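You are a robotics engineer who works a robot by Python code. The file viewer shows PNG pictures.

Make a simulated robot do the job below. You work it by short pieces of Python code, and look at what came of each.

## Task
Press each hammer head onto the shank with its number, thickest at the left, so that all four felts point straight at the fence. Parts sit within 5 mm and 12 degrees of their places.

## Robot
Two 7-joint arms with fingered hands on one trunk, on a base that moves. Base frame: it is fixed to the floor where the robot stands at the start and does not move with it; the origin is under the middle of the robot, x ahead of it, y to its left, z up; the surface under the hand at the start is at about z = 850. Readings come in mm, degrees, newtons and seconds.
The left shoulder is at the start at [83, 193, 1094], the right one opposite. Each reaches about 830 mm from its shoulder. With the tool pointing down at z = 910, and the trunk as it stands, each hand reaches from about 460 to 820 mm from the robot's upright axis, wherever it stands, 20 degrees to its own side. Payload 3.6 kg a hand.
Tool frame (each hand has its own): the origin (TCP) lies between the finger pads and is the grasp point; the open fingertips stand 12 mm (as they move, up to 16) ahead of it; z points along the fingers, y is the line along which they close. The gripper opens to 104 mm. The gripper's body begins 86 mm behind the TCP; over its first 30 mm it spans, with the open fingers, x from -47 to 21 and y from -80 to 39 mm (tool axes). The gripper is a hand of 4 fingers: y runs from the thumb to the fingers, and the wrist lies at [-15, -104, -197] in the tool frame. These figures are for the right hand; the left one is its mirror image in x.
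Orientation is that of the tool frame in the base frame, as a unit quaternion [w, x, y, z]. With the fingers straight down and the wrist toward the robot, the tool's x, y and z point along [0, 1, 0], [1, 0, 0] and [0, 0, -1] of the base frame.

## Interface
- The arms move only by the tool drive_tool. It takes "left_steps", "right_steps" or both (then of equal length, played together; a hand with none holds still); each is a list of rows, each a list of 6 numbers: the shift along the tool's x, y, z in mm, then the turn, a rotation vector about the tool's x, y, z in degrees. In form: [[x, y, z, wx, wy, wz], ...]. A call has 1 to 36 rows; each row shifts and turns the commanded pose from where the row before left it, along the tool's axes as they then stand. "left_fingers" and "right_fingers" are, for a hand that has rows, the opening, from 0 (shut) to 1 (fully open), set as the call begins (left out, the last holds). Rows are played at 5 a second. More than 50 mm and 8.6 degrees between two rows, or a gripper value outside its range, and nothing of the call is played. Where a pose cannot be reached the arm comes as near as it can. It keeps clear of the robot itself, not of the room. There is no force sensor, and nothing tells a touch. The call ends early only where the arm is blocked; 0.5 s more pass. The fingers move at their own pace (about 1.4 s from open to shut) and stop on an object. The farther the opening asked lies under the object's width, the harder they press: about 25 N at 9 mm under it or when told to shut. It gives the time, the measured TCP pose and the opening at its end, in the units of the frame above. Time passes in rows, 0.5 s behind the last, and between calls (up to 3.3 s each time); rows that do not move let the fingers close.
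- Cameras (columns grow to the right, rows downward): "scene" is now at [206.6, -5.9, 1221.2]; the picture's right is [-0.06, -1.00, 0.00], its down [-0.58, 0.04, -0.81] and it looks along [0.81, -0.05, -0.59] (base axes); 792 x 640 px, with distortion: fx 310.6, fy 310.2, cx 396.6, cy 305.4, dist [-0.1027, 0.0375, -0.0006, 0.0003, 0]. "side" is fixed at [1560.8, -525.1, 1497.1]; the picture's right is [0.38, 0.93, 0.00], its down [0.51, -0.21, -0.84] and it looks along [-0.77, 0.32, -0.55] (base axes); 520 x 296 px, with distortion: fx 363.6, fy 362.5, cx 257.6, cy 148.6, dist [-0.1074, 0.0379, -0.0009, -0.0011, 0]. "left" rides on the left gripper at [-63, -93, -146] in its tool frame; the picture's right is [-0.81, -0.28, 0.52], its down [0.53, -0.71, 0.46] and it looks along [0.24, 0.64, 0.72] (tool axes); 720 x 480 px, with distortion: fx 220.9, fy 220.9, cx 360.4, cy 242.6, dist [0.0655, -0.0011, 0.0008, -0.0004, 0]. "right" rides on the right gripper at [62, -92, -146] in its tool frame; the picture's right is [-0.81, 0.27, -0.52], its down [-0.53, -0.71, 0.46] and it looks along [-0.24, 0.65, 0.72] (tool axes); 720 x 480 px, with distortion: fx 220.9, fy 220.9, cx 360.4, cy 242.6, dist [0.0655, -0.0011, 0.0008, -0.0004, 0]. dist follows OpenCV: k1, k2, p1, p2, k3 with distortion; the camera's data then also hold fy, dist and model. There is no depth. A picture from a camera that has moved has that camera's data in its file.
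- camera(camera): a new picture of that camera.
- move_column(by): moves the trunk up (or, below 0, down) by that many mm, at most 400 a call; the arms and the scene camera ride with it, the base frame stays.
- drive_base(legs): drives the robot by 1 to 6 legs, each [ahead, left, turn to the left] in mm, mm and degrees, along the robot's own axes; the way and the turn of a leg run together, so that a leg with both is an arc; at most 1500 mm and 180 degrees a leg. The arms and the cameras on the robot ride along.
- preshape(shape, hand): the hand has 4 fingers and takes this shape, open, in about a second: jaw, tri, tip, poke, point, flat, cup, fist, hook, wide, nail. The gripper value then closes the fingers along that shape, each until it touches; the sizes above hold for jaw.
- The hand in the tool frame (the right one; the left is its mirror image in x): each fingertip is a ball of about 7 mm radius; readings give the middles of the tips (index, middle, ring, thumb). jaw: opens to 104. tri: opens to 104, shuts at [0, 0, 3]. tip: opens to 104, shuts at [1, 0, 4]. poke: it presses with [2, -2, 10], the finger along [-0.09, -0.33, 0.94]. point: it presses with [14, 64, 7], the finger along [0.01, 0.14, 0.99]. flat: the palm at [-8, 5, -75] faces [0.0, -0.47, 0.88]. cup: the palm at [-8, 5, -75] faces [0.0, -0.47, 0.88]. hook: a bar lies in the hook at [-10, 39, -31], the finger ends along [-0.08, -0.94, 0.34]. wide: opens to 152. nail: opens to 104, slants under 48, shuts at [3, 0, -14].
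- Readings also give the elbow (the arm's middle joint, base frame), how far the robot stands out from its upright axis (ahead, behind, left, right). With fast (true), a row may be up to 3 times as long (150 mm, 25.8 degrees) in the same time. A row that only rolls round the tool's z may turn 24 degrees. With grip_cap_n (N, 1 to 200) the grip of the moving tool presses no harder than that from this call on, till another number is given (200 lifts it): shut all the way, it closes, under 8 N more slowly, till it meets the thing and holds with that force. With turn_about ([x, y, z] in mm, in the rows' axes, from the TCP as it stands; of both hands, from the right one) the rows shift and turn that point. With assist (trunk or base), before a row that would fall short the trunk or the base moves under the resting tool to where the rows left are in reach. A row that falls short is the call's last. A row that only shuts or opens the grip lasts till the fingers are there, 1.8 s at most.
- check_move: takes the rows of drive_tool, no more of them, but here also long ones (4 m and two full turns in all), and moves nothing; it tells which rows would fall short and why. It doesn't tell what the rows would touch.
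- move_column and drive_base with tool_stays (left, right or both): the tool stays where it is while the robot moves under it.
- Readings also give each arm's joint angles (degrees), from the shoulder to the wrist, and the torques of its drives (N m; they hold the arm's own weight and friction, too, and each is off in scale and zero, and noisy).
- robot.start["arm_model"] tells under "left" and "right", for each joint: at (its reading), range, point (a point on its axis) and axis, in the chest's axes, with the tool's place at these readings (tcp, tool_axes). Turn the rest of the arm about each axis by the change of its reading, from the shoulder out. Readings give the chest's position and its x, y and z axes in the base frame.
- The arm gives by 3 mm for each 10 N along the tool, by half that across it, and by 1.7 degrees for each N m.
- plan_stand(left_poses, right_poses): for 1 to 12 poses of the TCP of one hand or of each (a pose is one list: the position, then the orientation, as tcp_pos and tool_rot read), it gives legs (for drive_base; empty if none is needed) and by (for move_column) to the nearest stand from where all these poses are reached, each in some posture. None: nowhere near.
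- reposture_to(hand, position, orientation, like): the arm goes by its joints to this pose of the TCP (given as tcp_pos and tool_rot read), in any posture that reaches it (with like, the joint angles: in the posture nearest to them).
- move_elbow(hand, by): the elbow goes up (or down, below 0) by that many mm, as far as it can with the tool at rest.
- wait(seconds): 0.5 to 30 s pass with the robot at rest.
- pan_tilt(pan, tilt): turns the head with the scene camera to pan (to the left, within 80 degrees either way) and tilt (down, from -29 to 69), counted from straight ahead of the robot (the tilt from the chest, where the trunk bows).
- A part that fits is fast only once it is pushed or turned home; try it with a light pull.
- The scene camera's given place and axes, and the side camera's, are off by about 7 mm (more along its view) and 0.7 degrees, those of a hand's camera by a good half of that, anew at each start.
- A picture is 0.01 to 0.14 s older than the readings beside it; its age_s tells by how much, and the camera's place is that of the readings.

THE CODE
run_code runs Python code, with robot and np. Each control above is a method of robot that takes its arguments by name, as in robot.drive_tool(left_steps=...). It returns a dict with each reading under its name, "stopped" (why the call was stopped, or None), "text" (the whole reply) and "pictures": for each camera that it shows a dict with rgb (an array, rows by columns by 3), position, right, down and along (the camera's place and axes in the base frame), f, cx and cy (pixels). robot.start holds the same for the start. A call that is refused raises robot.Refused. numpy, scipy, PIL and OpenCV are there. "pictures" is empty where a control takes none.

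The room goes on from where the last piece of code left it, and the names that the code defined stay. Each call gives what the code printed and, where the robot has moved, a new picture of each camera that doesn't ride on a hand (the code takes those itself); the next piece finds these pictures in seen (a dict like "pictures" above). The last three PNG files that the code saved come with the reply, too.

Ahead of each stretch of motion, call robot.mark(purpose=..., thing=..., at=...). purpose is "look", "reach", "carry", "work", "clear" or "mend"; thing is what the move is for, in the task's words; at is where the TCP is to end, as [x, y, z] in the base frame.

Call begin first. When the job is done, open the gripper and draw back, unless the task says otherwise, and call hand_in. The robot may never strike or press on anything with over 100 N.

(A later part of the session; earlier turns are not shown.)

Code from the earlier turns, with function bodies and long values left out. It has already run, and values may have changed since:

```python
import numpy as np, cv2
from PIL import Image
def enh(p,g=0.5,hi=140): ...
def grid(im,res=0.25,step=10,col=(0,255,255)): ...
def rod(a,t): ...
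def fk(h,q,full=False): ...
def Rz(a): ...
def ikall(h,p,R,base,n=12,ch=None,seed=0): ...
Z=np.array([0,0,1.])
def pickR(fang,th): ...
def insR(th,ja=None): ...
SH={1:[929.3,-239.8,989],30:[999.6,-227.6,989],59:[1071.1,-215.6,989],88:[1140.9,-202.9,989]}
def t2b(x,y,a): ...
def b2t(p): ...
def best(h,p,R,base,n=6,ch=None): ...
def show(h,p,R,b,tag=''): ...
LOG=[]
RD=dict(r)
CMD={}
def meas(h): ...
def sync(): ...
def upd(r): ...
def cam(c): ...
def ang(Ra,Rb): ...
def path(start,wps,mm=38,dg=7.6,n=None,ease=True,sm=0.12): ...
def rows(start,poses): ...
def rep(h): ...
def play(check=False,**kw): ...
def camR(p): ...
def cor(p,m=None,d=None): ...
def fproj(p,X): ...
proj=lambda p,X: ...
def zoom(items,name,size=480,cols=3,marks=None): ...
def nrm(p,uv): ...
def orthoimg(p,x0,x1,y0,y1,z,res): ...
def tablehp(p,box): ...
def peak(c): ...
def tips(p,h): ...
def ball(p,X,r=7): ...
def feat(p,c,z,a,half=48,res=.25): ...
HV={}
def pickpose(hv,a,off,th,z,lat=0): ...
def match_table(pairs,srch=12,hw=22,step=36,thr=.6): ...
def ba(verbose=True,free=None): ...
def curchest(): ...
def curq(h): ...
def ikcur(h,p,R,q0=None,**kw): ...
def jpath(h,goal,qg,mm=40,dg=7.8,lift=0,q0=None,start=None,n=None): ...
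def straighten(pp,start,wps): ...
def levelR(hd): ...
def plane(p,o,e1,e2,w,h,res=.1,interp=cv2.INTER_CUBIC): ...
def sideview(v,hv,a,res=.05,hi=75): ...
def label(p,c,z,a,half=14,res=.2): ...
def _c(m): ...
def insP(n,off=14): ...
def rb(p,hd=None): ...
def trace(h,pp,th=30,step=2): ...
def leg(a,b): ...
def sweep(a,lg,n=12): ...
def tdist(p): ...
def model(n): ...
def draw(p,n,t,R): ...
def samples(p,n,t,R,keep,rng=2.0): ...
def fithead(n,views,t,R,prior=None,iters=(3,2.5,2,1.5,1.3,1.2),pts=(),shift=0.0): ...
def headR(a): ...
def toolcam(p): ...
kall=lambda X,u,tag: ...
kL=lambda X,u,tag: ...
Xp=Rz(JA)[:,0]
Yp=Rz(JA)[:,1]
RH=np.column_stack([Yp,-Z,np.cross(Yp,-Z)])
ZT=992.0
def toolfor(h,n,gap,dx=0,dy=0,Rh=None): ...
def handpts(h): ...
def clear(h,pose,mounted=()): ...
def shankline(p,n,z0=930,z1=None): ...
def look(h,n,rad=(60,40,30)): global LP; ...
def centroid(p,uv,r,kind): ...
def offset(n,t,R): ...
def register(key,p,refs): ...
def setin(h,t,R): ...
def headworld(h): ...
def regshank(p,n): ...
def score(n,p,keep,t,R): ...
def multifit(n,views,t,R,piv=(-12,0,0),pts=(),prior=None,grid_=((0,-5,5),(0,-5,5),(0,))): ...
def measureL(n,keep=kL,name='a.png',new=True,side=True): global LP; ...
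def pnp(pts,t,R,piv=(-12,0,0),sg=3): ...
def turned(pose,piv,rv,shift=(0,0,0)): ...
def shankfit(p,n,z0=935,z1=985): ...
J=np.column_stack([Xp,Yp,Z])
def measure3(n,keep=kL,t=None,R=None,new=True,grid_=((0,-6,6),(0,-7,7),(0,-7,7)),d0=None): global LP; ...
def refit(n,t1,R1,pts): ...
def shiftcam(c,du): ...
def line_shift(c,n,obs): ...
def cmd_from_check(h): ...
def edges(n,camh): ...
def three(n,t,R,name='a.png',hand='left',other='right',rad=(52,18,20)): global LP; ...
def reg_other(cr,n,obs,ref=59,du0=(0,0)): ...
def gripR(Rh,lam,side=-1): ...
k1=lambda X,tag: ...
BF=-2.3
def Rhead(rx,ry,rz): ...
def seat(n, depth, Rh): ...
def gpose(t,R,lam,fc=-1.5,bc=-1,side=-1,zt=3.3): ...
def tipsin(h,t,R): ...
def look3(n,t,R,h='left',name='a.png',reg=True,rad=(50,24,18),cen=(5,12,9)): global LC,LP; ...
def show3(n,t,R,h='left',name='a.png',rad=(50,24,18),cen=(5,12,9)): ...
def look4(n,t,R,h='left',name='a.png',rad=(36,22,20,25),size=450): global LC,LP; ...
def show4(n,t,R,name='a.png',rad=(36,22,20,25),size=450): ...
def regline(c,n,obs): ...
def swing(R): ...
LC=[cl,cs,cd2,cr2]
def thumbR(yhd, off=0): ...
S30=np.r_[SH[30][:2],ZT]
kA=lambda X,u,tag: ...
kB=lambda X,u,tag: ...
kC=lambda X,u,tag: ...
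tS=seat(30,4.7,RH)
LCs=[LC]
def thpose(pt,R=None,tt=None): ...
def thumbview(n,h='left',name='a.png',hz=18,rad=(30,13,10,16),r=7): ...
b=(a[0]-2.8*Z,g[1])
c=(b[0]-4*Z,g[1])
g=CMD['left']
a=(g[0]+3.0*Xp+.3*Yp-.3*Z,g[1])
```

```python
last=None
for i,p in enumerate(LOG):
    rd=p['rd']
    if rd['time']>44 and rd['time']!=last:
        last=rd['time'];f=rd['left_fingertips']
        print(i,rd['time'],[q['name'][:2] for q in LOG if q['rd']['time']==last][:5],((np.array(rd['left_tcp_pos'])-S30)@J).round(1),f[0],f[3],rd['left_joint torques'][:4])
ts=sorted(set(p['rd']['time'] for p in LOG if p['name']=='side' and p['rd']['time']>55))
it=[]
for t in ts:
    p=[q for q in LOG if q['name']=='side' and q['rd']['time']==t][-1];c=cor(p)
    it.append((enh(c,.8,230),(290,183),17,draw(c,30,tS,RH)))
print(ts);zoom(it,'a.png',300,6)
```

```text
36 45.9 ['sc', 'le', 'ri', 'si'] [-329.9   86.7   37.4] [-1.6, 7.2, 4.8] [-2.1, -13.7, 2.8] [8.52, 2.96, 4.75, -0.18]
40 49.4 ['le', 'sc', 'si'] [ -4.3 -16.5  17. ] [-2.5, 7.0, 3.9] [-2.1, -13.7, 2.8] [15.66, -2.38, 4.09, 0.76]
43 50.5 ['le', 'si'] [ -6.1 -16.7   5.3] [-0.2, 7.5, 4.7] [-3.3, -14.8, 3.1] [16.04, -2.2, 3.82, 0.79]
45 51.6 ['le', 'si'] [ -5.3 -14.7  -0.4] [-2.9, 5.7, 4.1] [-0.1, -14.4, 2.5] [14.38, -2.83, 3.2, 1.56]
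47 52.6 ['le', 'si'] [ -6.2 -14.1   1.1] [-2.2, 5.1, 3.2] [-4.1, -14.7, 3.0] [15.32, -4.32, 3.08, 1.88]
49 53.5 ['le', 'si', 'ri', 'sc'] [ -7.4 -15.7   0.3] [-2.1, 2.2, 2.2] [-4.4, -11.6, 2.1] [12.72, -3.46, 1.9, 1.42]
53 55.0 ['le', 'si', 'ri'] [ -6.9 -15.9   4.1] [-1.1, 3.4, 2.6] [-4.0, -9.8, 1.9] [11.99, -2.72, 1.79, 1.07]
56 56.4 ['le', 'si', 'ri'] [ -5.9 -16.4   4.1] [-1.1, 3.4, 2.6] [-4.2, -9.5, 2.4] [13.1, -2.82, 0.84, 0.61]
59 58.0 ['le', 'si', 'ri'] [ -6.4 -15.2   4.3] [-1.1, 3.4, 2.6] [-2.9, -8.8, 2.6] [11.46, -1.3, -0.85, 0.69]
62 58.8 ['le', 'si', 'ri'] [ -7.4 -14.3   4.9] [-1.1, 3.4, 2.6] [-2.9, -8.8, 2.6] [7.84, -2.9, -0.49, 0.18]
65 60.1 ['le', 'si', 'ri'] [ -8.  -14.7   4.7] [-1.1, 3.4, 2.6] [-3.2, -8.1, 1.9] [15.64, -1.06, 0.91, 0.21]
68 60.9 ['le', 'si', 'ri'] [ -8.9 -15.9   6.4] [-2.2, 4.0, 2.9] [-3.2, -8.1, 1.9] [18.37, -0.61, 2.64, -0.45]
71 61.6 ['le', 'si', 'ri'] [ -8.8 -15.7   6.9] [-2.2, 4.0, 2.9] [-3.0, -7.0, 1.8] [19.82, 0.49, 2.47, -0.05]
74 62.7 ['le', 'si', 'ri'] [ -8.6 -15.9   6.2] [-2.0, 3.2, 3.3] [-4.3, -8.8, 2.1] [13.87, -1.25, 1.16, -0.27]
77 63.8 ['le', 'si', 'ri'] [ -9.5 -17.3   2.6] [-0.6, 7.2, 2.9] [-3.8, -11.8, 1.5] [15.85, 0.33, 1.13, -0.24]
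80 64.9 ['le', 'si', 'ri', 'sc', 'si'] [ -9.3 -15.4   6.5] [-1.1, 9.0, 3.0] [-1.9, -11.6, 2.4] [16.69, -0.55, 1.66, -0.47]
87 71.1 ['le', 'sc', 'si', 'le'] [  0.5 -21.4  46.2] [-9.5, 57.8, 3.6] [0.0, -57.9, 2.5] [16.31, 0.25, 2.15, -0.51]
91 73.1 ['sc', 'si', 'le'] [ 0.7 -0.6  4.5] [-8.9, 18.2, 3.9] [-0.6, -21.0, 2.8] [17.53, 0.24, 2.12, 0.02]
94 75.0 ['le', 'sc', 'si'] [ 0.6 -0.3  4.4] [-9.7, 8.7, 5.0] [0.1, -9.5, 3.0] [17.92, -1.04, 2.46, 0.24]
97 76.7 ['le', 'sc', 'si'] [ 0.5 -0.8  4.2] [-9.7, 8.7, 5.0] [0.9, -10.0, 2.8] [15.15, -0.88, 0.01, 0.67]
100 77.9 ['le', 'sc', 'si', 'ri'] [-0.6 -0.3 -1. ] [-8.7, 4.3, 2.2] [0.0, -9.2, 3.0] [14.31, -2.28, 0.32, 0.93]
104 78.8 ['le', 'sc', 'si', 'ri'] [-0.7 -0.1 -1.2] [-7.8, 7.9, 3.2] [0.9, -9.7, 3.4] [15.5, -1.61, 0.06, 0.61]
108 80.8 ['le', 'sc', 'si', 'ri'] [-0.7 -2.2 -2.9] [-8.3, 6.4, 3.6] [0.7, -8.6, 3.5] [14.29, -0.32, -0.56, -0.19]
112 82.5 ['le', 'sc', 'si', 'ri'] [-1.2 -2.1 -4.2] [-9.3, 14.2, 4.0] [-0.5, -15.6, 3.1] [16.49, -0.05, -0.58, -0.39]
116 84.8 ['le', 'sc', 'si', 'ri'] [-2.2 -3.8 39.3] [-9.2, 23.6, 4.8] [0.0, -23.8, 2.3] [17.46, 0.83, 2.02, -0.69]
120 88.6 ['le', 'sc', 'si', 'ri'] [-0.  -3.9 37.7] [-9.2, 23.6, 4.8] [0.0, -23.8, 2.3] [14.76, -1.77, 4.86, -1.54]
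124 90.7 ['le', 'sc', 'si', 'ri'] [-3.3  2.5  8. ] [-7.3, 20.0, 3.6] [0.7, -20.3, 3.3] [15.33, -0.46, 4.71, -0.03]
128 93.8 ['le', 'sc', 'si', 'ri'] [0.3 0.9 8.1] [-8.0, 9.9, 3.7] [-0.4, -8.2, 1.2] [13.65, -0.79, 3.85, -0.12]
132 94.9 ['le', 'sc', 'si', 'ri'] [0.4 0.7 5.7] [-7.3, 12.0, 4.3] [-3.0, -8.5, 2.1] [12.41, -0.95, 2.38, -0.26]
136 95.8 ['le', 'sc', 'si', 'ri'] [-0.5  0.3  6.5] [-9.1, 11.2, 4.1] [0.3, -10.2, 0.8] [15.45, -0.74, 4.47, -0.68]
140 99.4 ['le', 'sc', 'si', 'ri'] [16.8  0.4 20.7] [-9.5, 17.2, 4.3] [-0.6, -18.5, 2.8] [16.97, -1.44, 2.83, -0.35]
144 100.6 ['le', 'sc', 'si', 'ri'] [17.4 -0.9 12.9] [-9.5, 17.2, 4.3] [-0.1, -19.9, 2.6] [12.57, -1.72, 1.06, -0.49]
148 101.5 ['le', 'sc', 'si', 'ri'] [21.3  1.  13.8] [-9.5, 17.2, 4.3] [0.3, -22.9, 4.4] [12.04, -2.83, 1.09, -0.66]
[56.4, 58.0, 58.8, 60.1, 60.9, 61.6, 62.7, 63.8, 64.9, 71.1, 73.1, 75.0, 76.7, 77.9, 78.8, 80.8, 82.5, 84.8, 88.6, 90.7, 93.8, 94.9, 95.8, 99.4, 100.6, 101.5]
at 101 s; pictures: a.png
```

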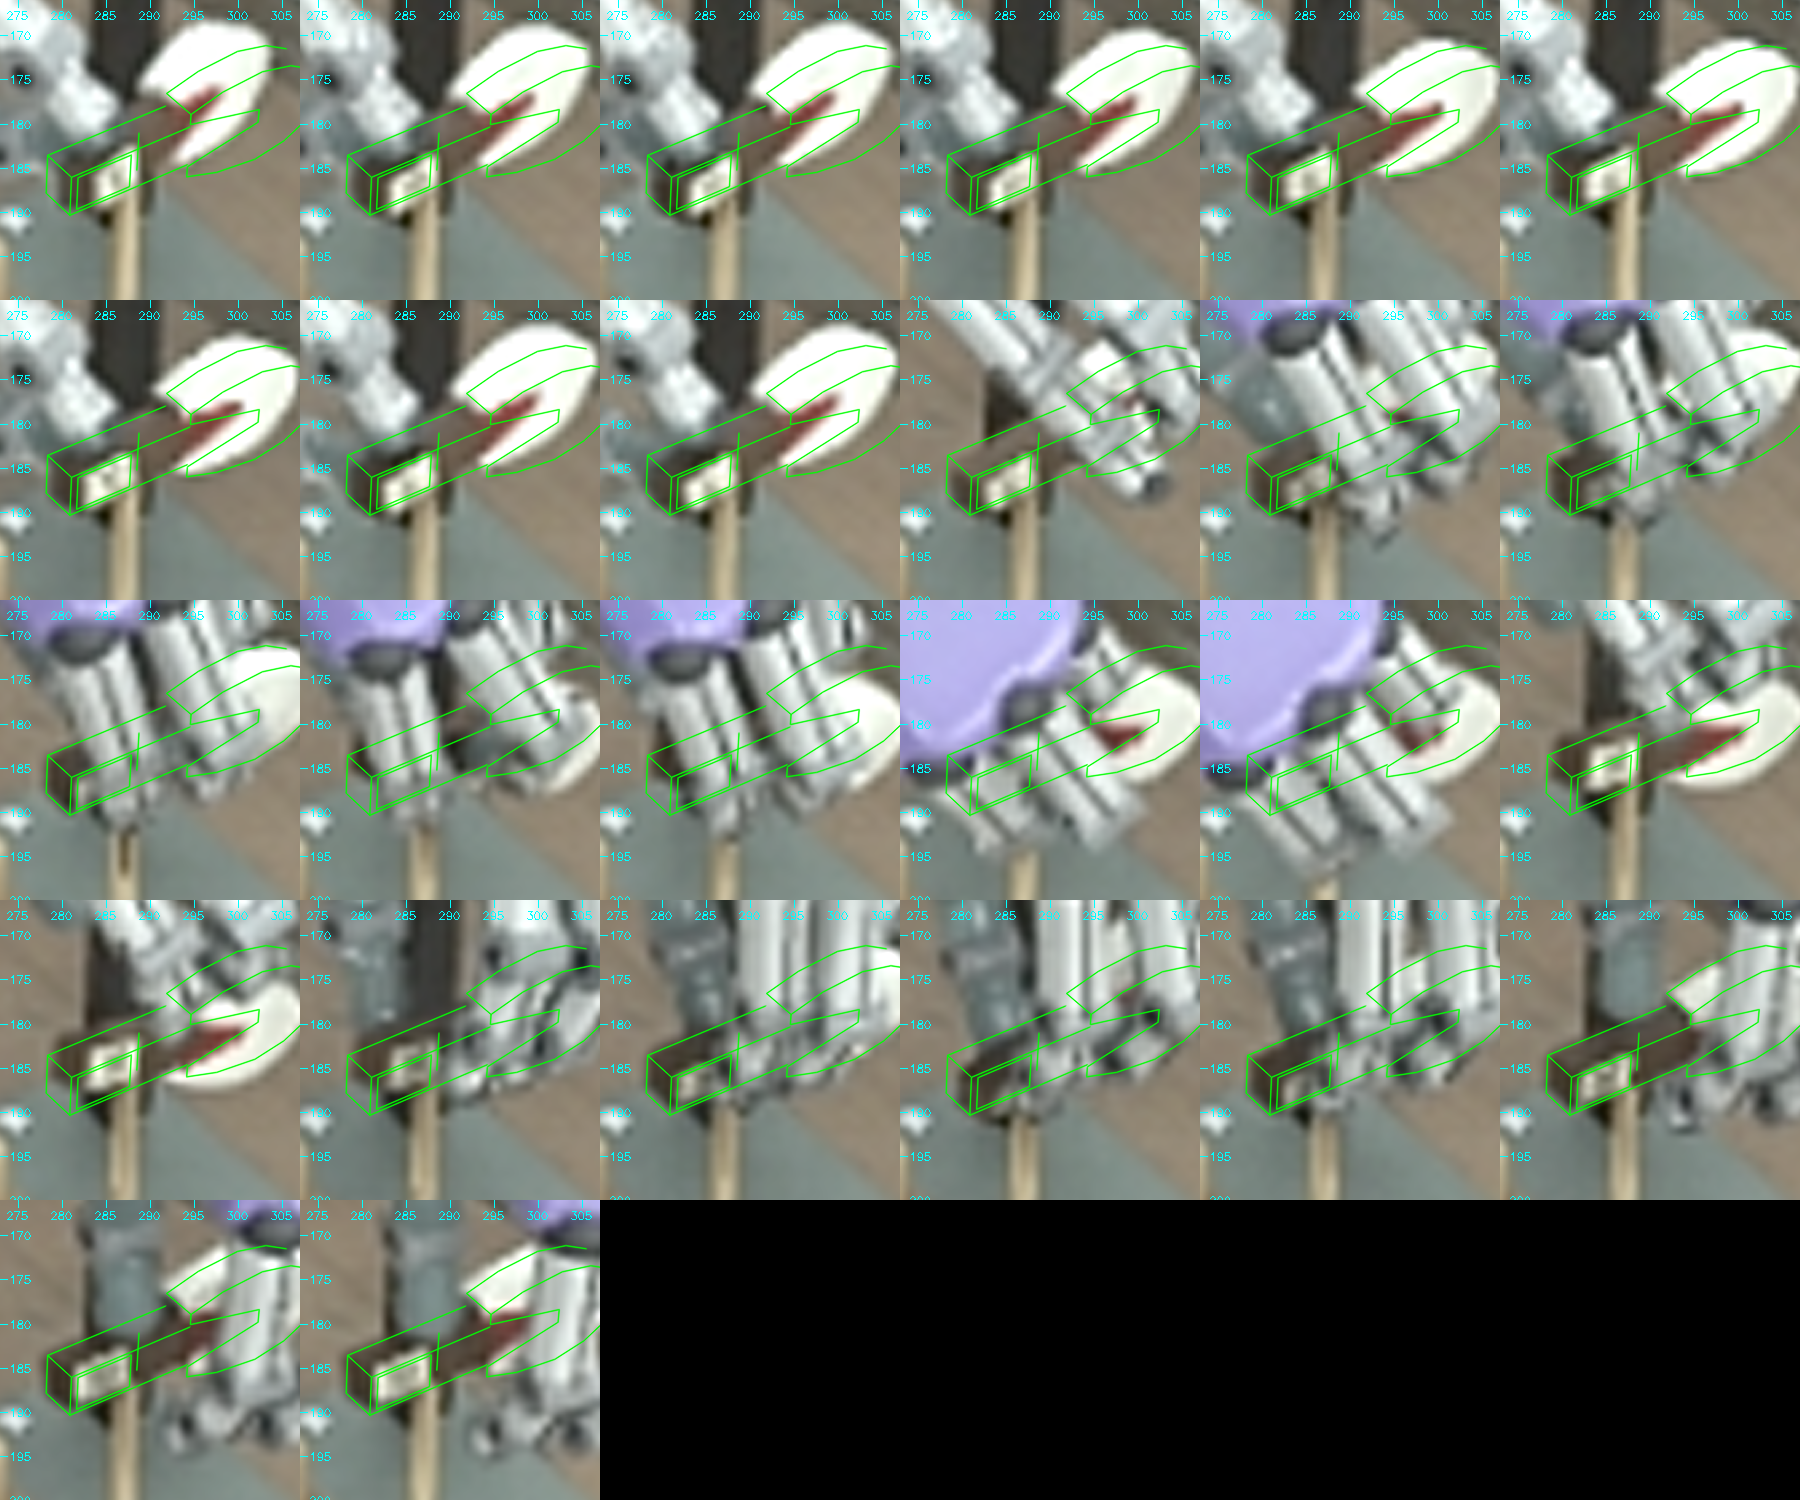

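```python
print(HV)
FA={'A':-18.5,'D':155.5}
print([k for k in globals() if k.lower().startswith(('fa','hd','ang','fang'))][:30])
for i,p in enumerate(LOG[:44]):
    c=cor(p);o=[]
    for k in 'ABCD':
        X=np.array(HV[k]);d=c['position']-X;dep=-d@c['along'];u=proj(c,X)[0]
        if dep>20 and 0<u[0]<c['rgb'].shape[1] and 0<u[1]<c['rgb'].shape[0] and dep/np.linalg.norm(d)>.4:
            o.append('%s %.2fmm/px az%d el%d'%(k,dep/c['f'],np.degrees(np.arctan2(d[1],d[0])),np.degrees(np.arcsin(d[2]/np.linalg.norm(d)))))
    if p['name']!='side': print(i,p['rd']['time'],p['name'],o)
```

```text
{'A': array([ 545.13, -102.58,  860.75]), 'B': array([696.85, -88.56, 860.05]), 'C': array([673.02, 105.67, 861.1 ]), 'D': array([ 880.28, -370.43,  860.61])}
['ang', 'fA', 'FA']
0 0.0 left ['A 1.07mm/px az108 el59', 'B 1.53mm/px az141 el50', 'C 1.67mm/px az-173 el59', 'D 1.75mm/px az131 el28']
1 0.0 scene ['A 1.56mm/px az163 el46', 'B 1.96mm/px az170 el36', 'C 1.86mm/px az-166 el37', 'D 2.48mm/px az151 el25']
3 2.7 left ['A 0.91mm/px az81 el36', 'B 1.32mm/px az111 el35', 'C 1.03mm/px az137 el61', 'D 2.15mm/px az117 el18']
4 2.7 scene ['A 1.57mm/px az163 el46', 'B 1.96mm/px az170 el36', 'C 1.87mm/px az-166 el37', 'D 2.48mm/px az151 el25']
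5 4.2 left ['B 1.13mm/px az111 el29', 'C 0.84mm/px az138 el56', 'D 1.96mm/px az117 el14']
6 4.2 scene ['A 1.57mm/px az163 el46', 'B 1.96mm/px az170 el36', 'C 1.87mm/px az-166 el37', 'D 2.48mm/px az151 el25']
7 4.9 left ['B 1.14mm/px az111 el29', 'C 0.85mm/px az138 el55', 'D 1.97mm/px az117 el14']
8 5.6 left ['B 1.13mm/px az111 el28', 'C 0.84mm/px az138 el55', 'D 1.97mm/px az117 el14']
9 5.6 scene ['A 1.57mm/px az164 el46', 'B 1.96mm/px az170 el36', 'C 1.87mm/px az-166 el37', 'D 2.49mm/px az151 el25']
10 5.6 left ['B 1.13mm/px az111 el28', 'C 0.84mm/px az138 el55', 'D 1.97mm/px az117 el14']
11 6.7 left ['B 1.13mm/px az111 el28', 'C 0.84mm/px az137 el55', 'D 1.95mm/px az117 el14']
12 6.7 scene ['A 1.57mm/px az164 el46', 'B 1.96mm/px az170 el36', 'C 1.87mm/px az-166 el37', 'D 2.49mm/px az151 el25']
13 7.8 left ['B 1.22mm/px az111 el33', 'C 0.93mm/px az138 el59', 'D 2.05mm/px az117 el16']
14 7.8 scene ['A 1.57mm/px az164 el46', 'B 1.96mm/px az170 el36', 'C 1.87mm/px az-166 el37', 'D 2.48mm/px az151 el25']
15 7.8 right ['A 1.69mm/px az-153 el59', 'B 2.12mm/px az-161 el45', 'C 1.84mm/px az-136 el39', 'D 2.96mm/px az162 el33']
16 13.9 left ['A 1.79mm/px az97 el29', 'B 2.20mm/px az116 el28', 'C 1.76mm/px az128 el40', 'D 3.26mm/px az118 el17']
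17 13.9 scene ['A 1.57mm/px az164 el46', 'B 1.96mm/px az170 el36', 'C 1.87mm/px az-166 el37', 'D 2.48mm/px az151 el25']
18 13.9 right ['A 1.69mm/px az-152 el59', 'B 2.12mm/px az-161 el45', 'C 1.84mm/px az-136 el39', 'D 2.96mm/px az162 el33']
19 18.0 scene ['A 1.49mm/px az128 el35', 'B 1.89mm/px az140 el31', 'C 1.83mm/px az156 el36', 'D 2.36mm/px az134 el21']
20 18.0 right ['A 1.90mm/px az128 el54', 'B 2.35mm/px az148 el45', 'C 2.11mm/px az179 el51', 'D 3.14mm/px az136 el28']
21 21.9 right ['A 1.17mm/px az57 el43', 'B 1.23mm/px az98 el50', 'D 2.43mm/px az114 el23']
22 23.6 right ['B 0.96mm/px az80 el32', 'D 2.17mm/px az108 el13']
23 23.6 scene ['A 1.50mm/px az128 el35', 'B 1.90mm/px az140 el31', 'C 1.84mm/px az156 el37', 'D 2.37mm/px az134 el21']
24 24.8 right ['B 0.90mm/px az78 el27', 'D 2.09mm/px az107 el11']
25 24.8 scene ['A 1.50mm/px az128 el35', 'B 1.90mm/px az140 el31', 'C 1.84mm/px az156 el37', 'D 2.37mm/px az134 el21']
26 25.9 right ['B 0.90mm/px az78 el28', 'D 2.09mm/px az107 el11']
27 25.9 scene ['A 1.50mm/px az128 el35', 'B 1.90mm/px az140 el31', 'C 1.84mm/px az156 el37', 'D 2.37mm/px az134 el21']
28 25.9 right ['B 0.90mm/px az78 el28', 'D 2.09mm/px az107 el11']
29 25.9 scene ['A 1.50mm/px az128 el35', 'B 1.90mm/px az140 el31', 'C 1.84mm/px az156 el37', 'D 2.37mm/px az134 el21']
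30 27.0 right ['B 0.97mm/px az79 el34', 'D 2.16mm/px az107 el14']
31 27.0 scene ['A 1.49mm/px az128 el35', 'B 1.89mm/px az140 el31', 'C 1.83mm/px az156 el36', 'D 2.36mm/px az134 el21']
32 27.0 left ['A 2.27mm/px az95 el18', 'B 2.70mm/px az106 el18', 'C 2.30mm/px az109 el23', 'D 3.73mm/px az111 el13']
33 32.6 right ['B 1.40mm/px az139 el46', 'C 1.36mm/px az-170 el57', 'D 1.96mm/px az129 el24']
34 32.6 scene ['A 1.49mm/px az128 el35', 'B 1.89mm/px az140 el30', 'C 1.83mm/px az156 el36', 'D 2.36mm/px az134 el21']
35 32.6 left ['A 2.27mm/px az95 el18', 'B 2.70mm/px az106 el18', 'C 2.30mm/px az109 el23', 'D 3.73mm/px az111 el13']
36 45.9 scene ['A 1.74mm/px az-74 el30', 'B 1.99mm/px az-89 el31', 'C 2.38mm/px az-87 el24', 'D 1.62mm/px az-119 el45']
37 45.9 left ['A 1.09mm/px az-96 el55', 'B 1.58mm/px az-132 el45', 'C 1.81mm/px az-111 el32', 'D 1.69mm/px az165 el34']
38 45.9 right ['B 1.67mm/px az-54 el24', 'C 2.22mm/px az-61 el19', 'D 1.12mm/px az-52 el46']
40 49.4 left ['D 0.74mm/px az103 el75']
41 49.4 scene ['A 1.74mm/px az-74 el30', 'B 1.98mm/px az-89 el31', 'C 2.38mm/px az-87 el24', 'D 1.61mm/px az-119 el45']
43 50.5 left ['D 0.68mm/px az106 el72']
at 101 s; pictures: none, as the robot has not moved
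```

```python
def tablehead(k,fa,off):
    f=Rz(fa)[:,0];b=np.cross(Z,f);R=np.column_stack([f,b,Z]);t=np.array(HV[k])+f*(14-off);t[2]=849.9+5;return t,R
HT={'A':(88,)+tablehead('A',-18.5,35.5),'D':(59,)+tablehead('D',155.5,36.5)}
it=[]
for i,k in((0,'A'),(3,'A'),(21,'A'),(36,'D'),(41,'D'),(len(LOG)-3,'D')):
    c=cor(LOG[i]);n,t,R=HT[k];it.append((enh(c,.55,170),proj(c,t+R@[0,0,0])[0],26 if k=='A' else 20))
zoom(it,'a.png',600,3)
print([LOG[i]['name'] for i in range(len(LOG)-4,len(LOG))])
```

```text
['left', 'scene', 'side', 'right']
at 101 s; pictures: a.png
```

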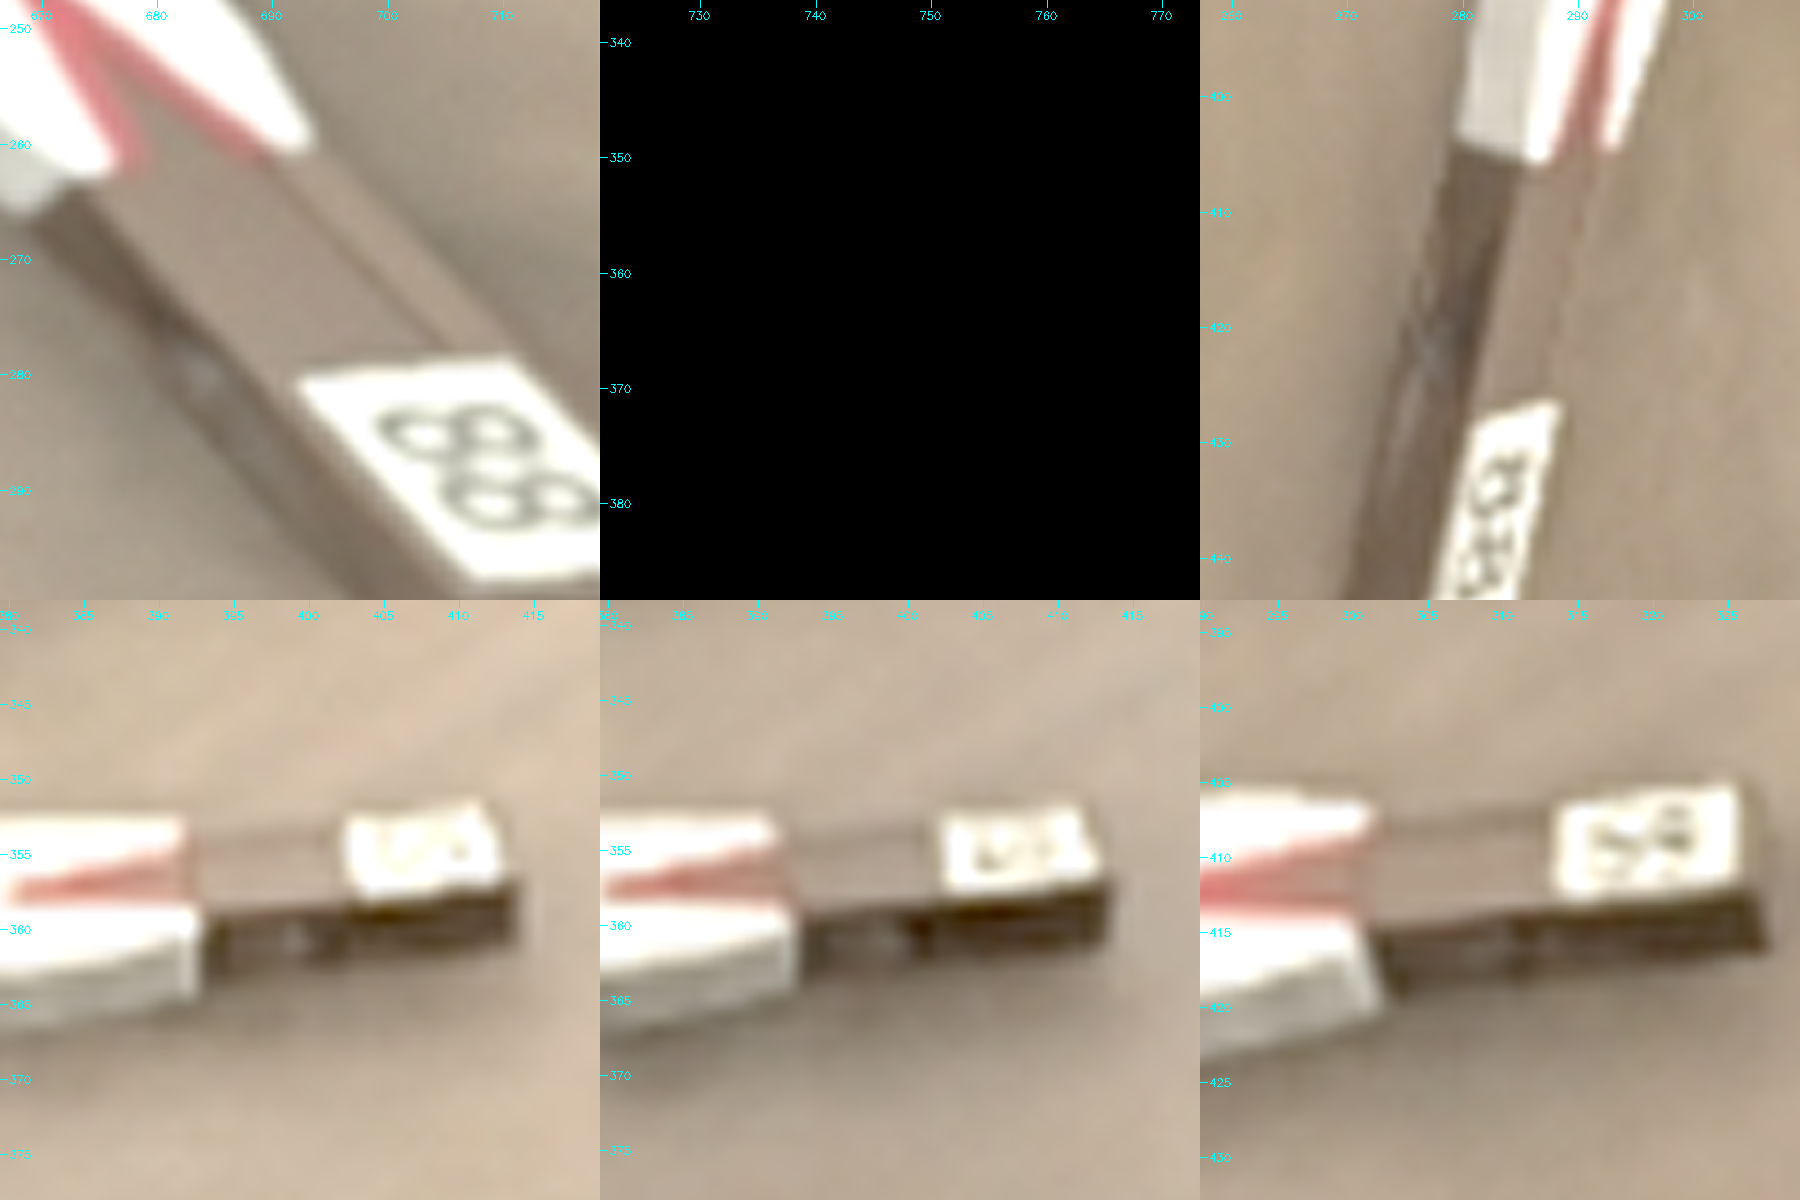

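```python
n,tD,RD_=HT['D']
def stack(idx,t,R,res=.1):
    ims=[];ref=None
    for i in idx:
        c=cor(LOG[i]);im=plane(c,t+R@[0,6,0],-R[:,0],R[:,2],80,44,res)
        g=cv2.cvtColor(im,cv2.COLOR_RGB2GRAY)
        if ref is None: ref=g
        W=np.eye(2,3,dtype=np.float32)
        try:
            sh,_=cv2.phaseCorrelate(cv2.GaussianBlur(ref,(0,0),3).astype(float),cv2.GaussianBlur(g,(0,0),3).astype(float))
            _,W=cv2.findTransformECC(ref,g,W,cv2.MOTION_TRANSLATION,(3,100,1e-5),None,5)
        except Exception as e: continue
        im=cv2.warpAffine(im,W,im.shape[1::-1],flags=cv2.INTER_LINEAR|cv2.WARP_INVERSE_MAP,borderMode=cv2.BORDER_REPLICATE)
        ims.append(im*ref.mean()/g.mean())
    return np.mean(ims,0),len(ims)
iA=[i for i,p in enumerate(LOG) if p['name']=='scene' and 45<p['rd']['time']<86];iB=[i for i,p in enumerate(LOG) if p['name']=='scene' and p['rd']['time']>86]
out=[]
for idx in (iA,iB):
    im,k=stack(idx,tD,RD_);print(k)
    sharp=im+1.2*(im-cv2.GaussianBlur(im,(0,0),14))
    a=(np.clip(im/255,0,1)**.8*255).astype(np.uint8);b=(np.clip((sharp-5)/70,0,1)*255).astype(np.uint8)
    out.append(np.hstack([grid(a,.1,5),grid(b,.1,5)]))
Image.fromarray(np.vstack(out)).save('a.png')
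```

```text
13
8
at 101 s; pictures: a.png
```

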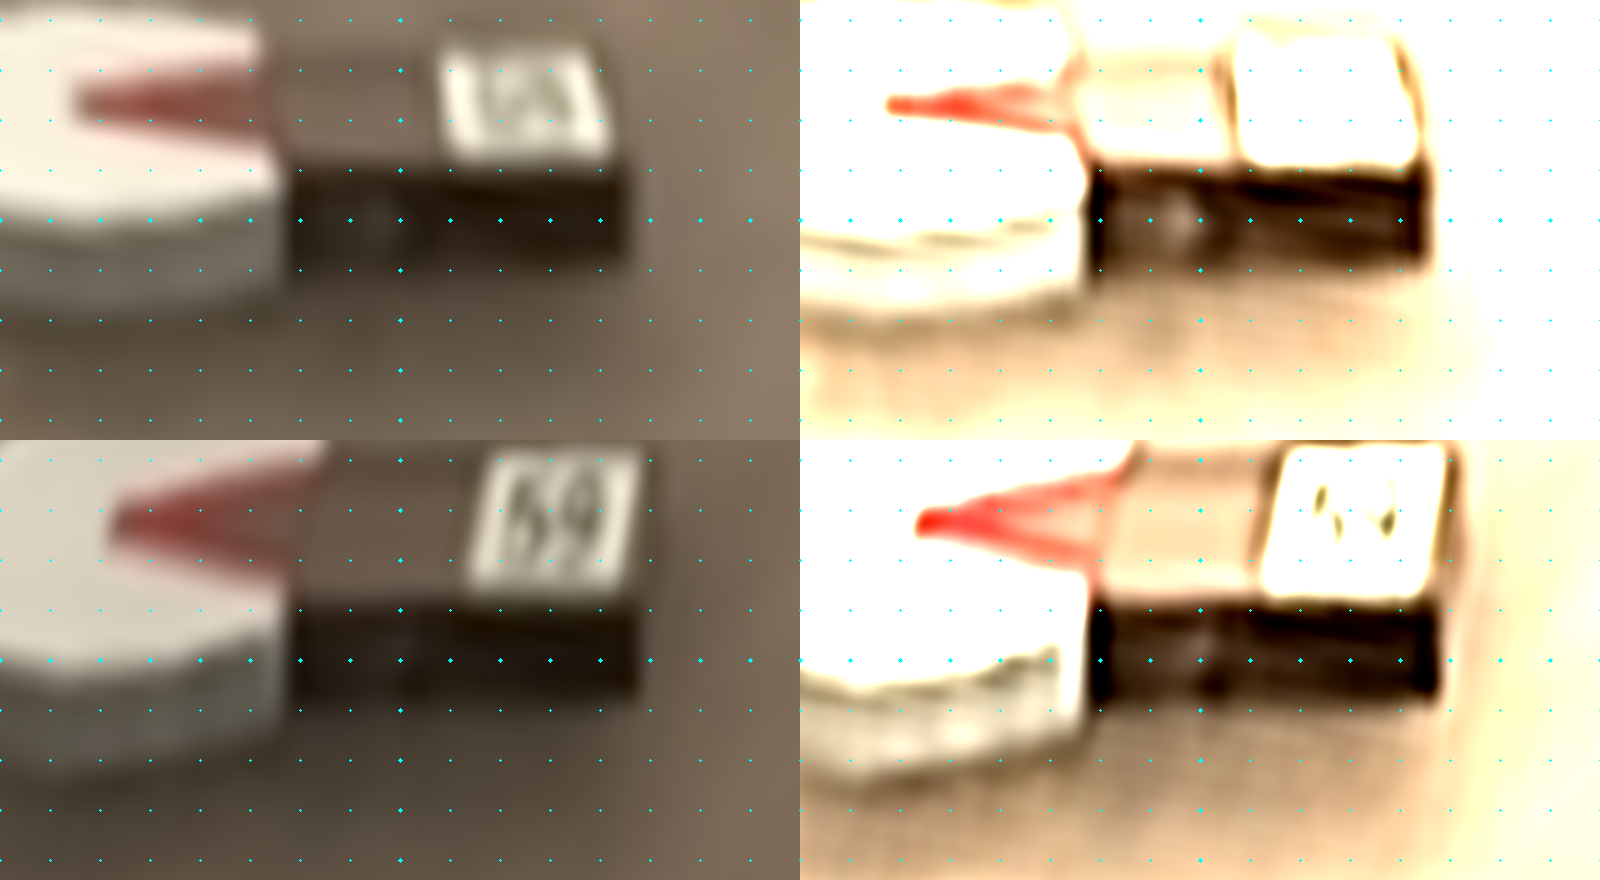

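```python
ims=[]
for L in LCs[-3:]:
    row=[]
    cr=regline(L[3],30,[(467.4,335)]) 
    for c,e1 in ((cr,Xp),(L[1],None),(L[2],None)):
        d=S30-c['position'];d/=np.linalg.norm(d);u=np.cross(d,Z);u/=np.linalg.norm(u);v=np.cross(u,d)
        im=plane(enh(c,.62,200),S30+8*Z,u,v,50,50,.1);im=np.clip(im,0,255).astype(np.uint8)
        row.append(grid(im,.1,5))
    ims.append(np.hstack(row))
Image.fromarray(np.vstack(ims)).save('a.png')
```

```text
at 101 s; pictures: a.png
```

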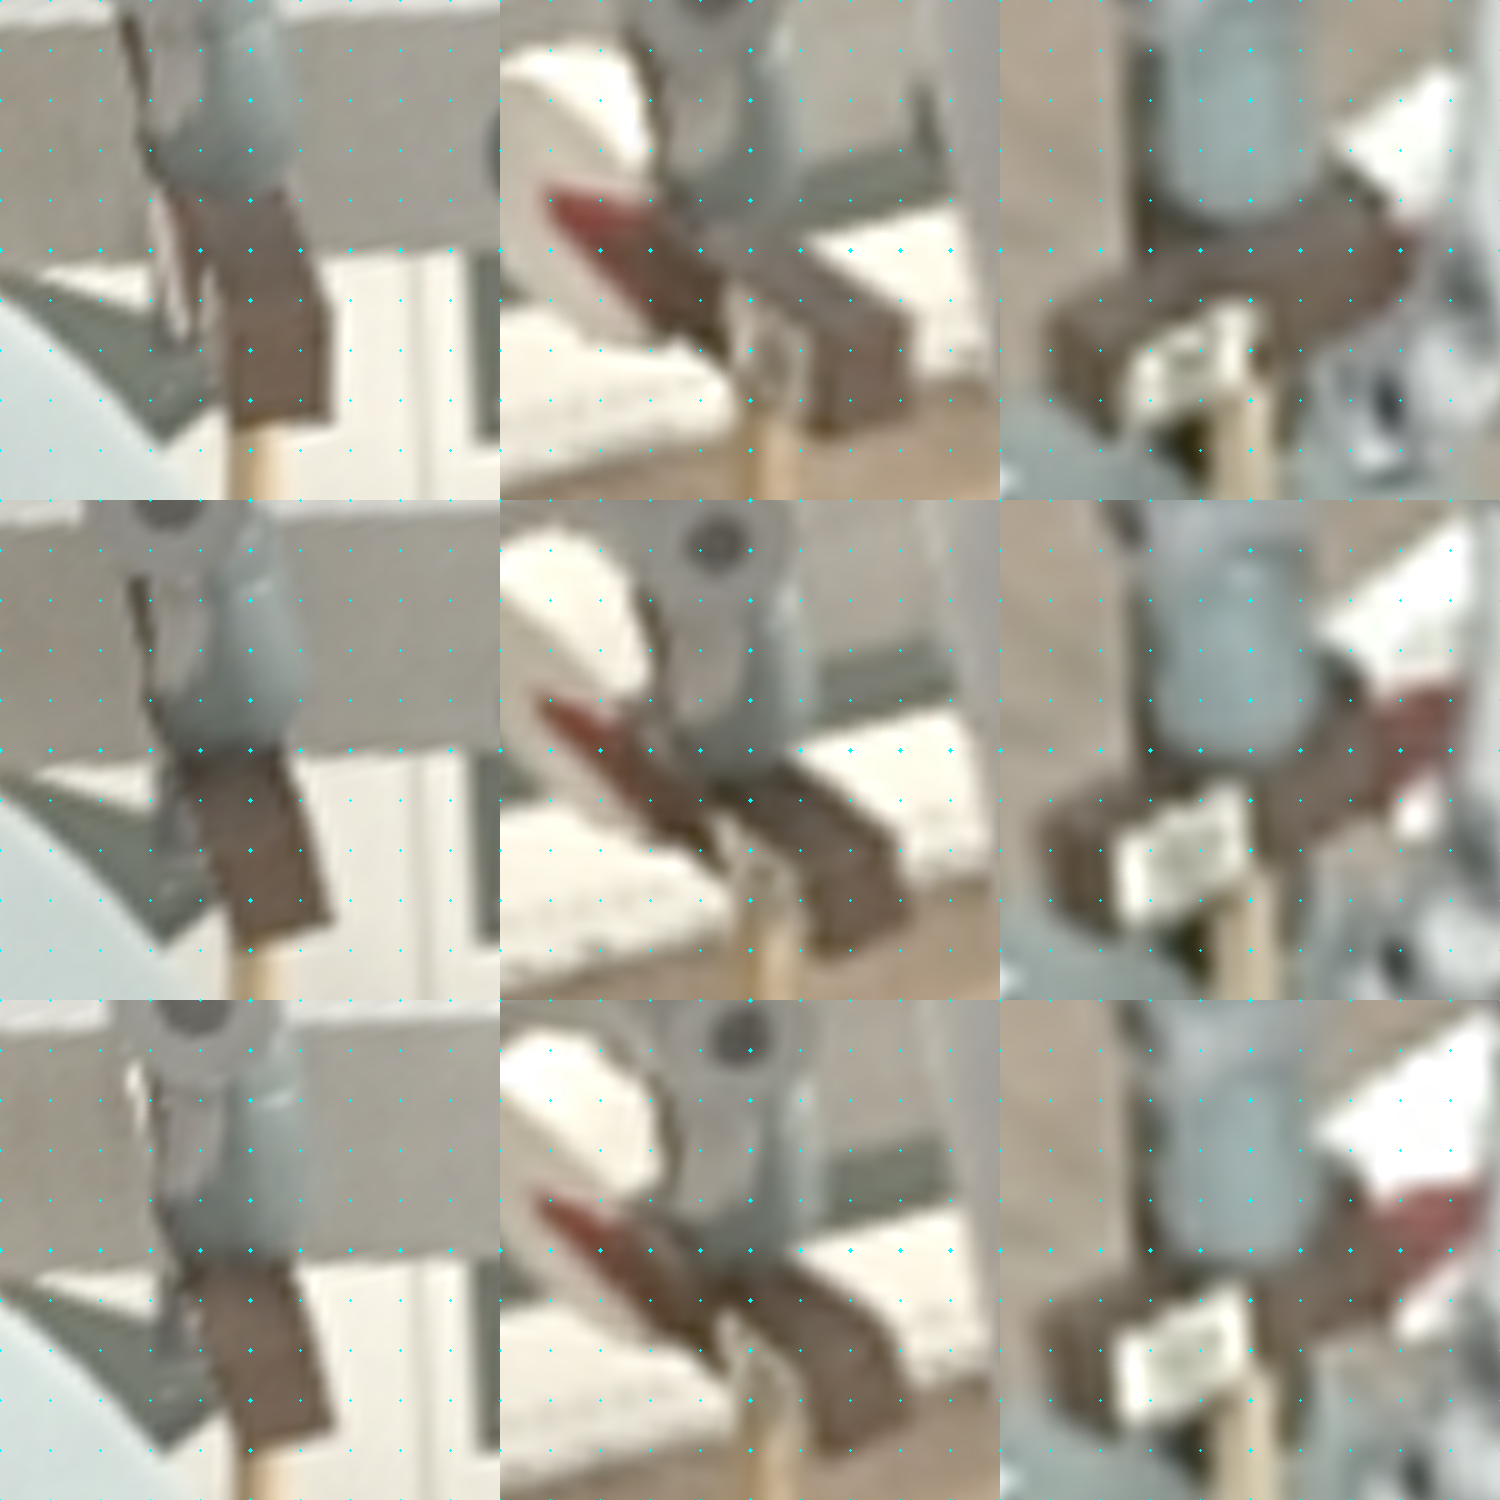

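```python
def strip(Ls,n=30,name='a.png',hz=6,size=46,order=(3,1,2),res=.1):
    S_=np.r_[SH[n][:2],ZT];ims=[]
    for L in Ls:
        row=[]
        for k in order:
            c=L[k];d=S_-c['position'];d/=np.linalg.norm(d);u=np.cross(d,Z);u/=np.linalg.norm(u);v=np.cross(u,d)
            im=plane(enh(c,.62,200),S_+hz*Z,u,v,size,size,res);row.append(grid(np.clip(im,0,255).astype(np.uint8),res,5))
        ims.append(np.hstack(row))
    Image.fromarray(np.vstack(ims)).save(name)
def snap(n,h='left'):
    global LP,LC
    o='right' if h=='left' else 'left'
    LP=[cam(h),cam('scene'),cam('side'),cam(o)];LC=[cor(p) for p in LP];LCs.append(LC)
g=CMD['left'];a=(g[0]-4*Z,g[1])
r=play(left=path(g,[a],n=3,ease=False))
print(RD['left_fingertips']);print(tipsin('left',tS,RH)[3])
snap(30);strip(LCs[-2:],size=56)
```

```text
t 102.6 rows 3 stopped None chest [784.0, -780.5, 1099.5]
left tcp [1029.6 -230.5 1005.2] err [-1.97 -0.16  8.63] ang 0.54 gap 21.9 q [133.0, 15.0, -81.0, 48.0, 96.0, -80.0, -16.0] elbow [729.3, -378.9, 1144.9] tips [-9.5, 17.2, 4.3] [0.4, -21.0, 1.8] tq [8.69, -3.85, -0.23, -0.35, 0.05, 1.61, -0.23]
[[-9.5, 17.2, 4.3], [9.1, 17.2, 4.0], [25.6, -7.3, -55.5], [0.4, -21.0, 1.8]]
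[ -1.4  -14.29   0.5 ]
at 103 s; pictures: scene, side, a.png
```

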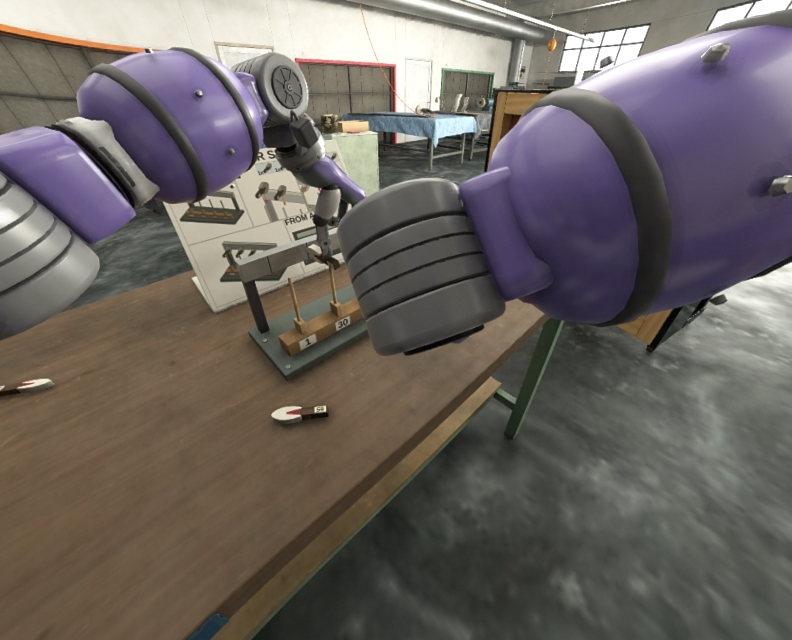

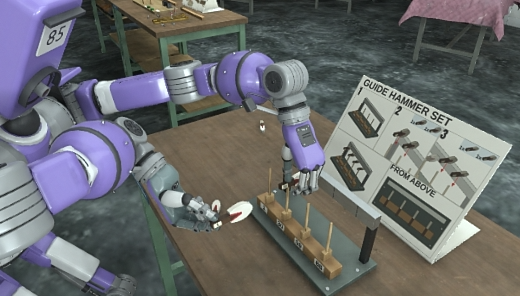

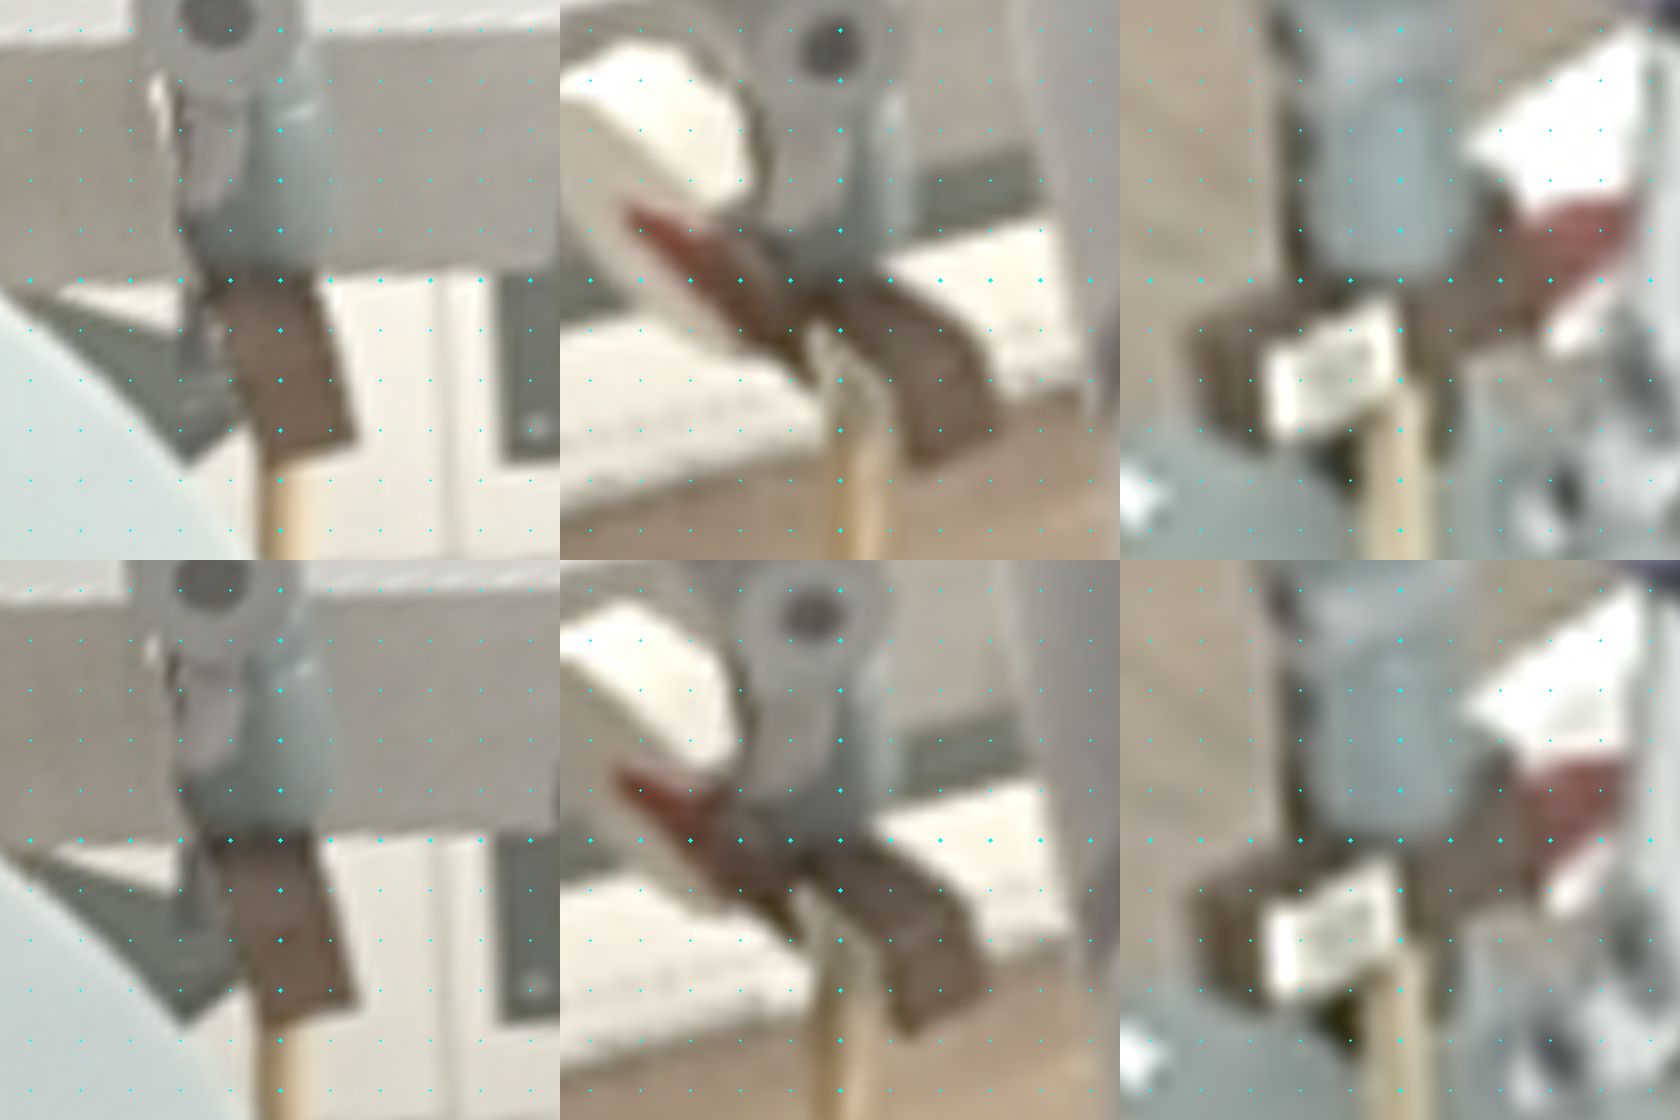

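```python
def jac(h,rd=None):
    rd=rd or RD;q=np.array(rd[h+'_joint angles']);cR=np.array(rd['chest axes']).T
    p,R,pts,axs=fk(h,q,True);return (np.cross(axs,p-pts)@cR.T)/1000
Jl=jac('left');print((Jl@J).round(2))
t0=np.array(LOG[140]['rd']['left_joint torques'])
for i in (144,148,len(LOG)-1):
    d=np.array(LOG[i]['rd']['left_joint torques'])-t0
    print(d,'F on hand',(-np.linalg.lstsq(Jl@J,d,rcond=None)[0]).round(1))
kw=lambda X,u,tag: X[0]<-8 and tag in('wood','woodfar')
kf=lambda X,u,tag: (X[0]<-8 and tag in('wood','woodfar')) or (tag in('felt','vee') and X[0]>14)
for L,R0 in ((LCs[-4],Rhead(-1,-2,0)),(LCs[-3],Rhead(0,-14,0)),(LCs[-1],Rhead(0,-14,0))):
    t_,R_=fithead(30,[(L[3],kw),(L[0],kw),(L[1],kf),(L[2],kw)],seat(30,4.7,R0),R0,iters=(2,1.5,1.2),shift=.8,prior=lambda t,R:((t+R@[BF,6,0]-S30)@J)[:2]/.5)
    offset(30,t_,R_)
```

```text
[[ 0.05  0.06  0.58]
 [-0.34  0.46  0.02]
 [ 0.13 -0.11  0.28]
 [ 0.08 -0.28  0.  ]
 [ 0.05 -0.22  0.03]
 [ 0.21  0.06  0.06]
 [ 0.01 -0.04  0.01]]
[-4.4  -0.28 -1.77 -0.14 -0.11 -0.08 -0.1 ] F on hand [-1.4 -0.6  7.6]
[-4.93 -1.39 -1.74 -0.31 -0.09  0.6  -0.12] F on hand [-5.3 -1.4  9. ]
[-8.28 -2.41 -3.06  0.   -0.14  0.98 -0.17] F on hand [-8.4 -1.6 15. ]
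 fit n [26, 44, 48, 19] rms 0.53 sd [0.22 0.4  0.4  0.64 0.83 0.48] shift [-0.    0.    1.97  1.4   0.11  0.49  0.08  0.28]
mouth dX 0.23 dY 1.87 gap -3.01 | rot about X -2.6 Y -0.8 Z 0.4
 fit n [28, 50, 49, 21] rms 0.45 sd [0.24 0.4  0.46 0.9  0.58 0.6 ] shift [ 0.    0.    1.06 -0.83  0.25  0.26  0.25  0.27]
mouth dX 0.08 dY 1.86 gap -3.31 | rot about X 0.1 Y -14.7 Z 0.3
 fit n [28, 50, 44, 20] rms 0.42 sd [0.26 0.4  0.48 0.94 0.58 0.68] shift [-0.    0.    1.43  0.16 -0.45  0.13  0.2   0.16]
mouth dX 0.15 dY 2.05 gap -3.91 | rot about X 0.5 Y -14.3 Z 0.8
at 103 s; pictures: none, as the robot has not moved
```

```python
def force(h,t0):
    d=np.array(RD[h+'_joint torques'])-t0;return (-np.linalg.lstsq(jac(h)@J,d,rcond=None)[0]).round(1)
g=CMD['left'];a=(g[0]-6*Z+1.2*Xp,g[1])
r=play(left=path(g,[a],n=3,ease=False))
print(RD['left_fingertips']);print(tipsin('left',tS,RH)[3],force('left',t0))
snap(30);strip(LCs[-2:],size=56)
```

```text
t 103.8 rows 3 stopped None chest [781.1, -780.3, 1098.6]
left tcp [1030.  -232.1 1004.8] err [-2.75 -1.98 14.23] ang 0.88 gap 21.0 q [133.0, 14.0, -81.0, 47.0, 96.0, -80.0, -16.0] elbow [730.9, -379.5, 1143.7] tips [-9.5, 17.2, 4.3] [0.5, -20.9, 2.9] tq [3.18, -4.03, -2.37, -0.03, -0.01, 1.97, -0.17]
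[[-9.5, 17.2, 4.3], [9.1, 17.2, 4.0], [25.6, -7.3, -55.5], [0.5, -20.9, 2.9]]
[ -2.91 -12.93   0.51] [-10.7  -2.5  24.5]
at 104 s; pictures: scene, side, a.png
```

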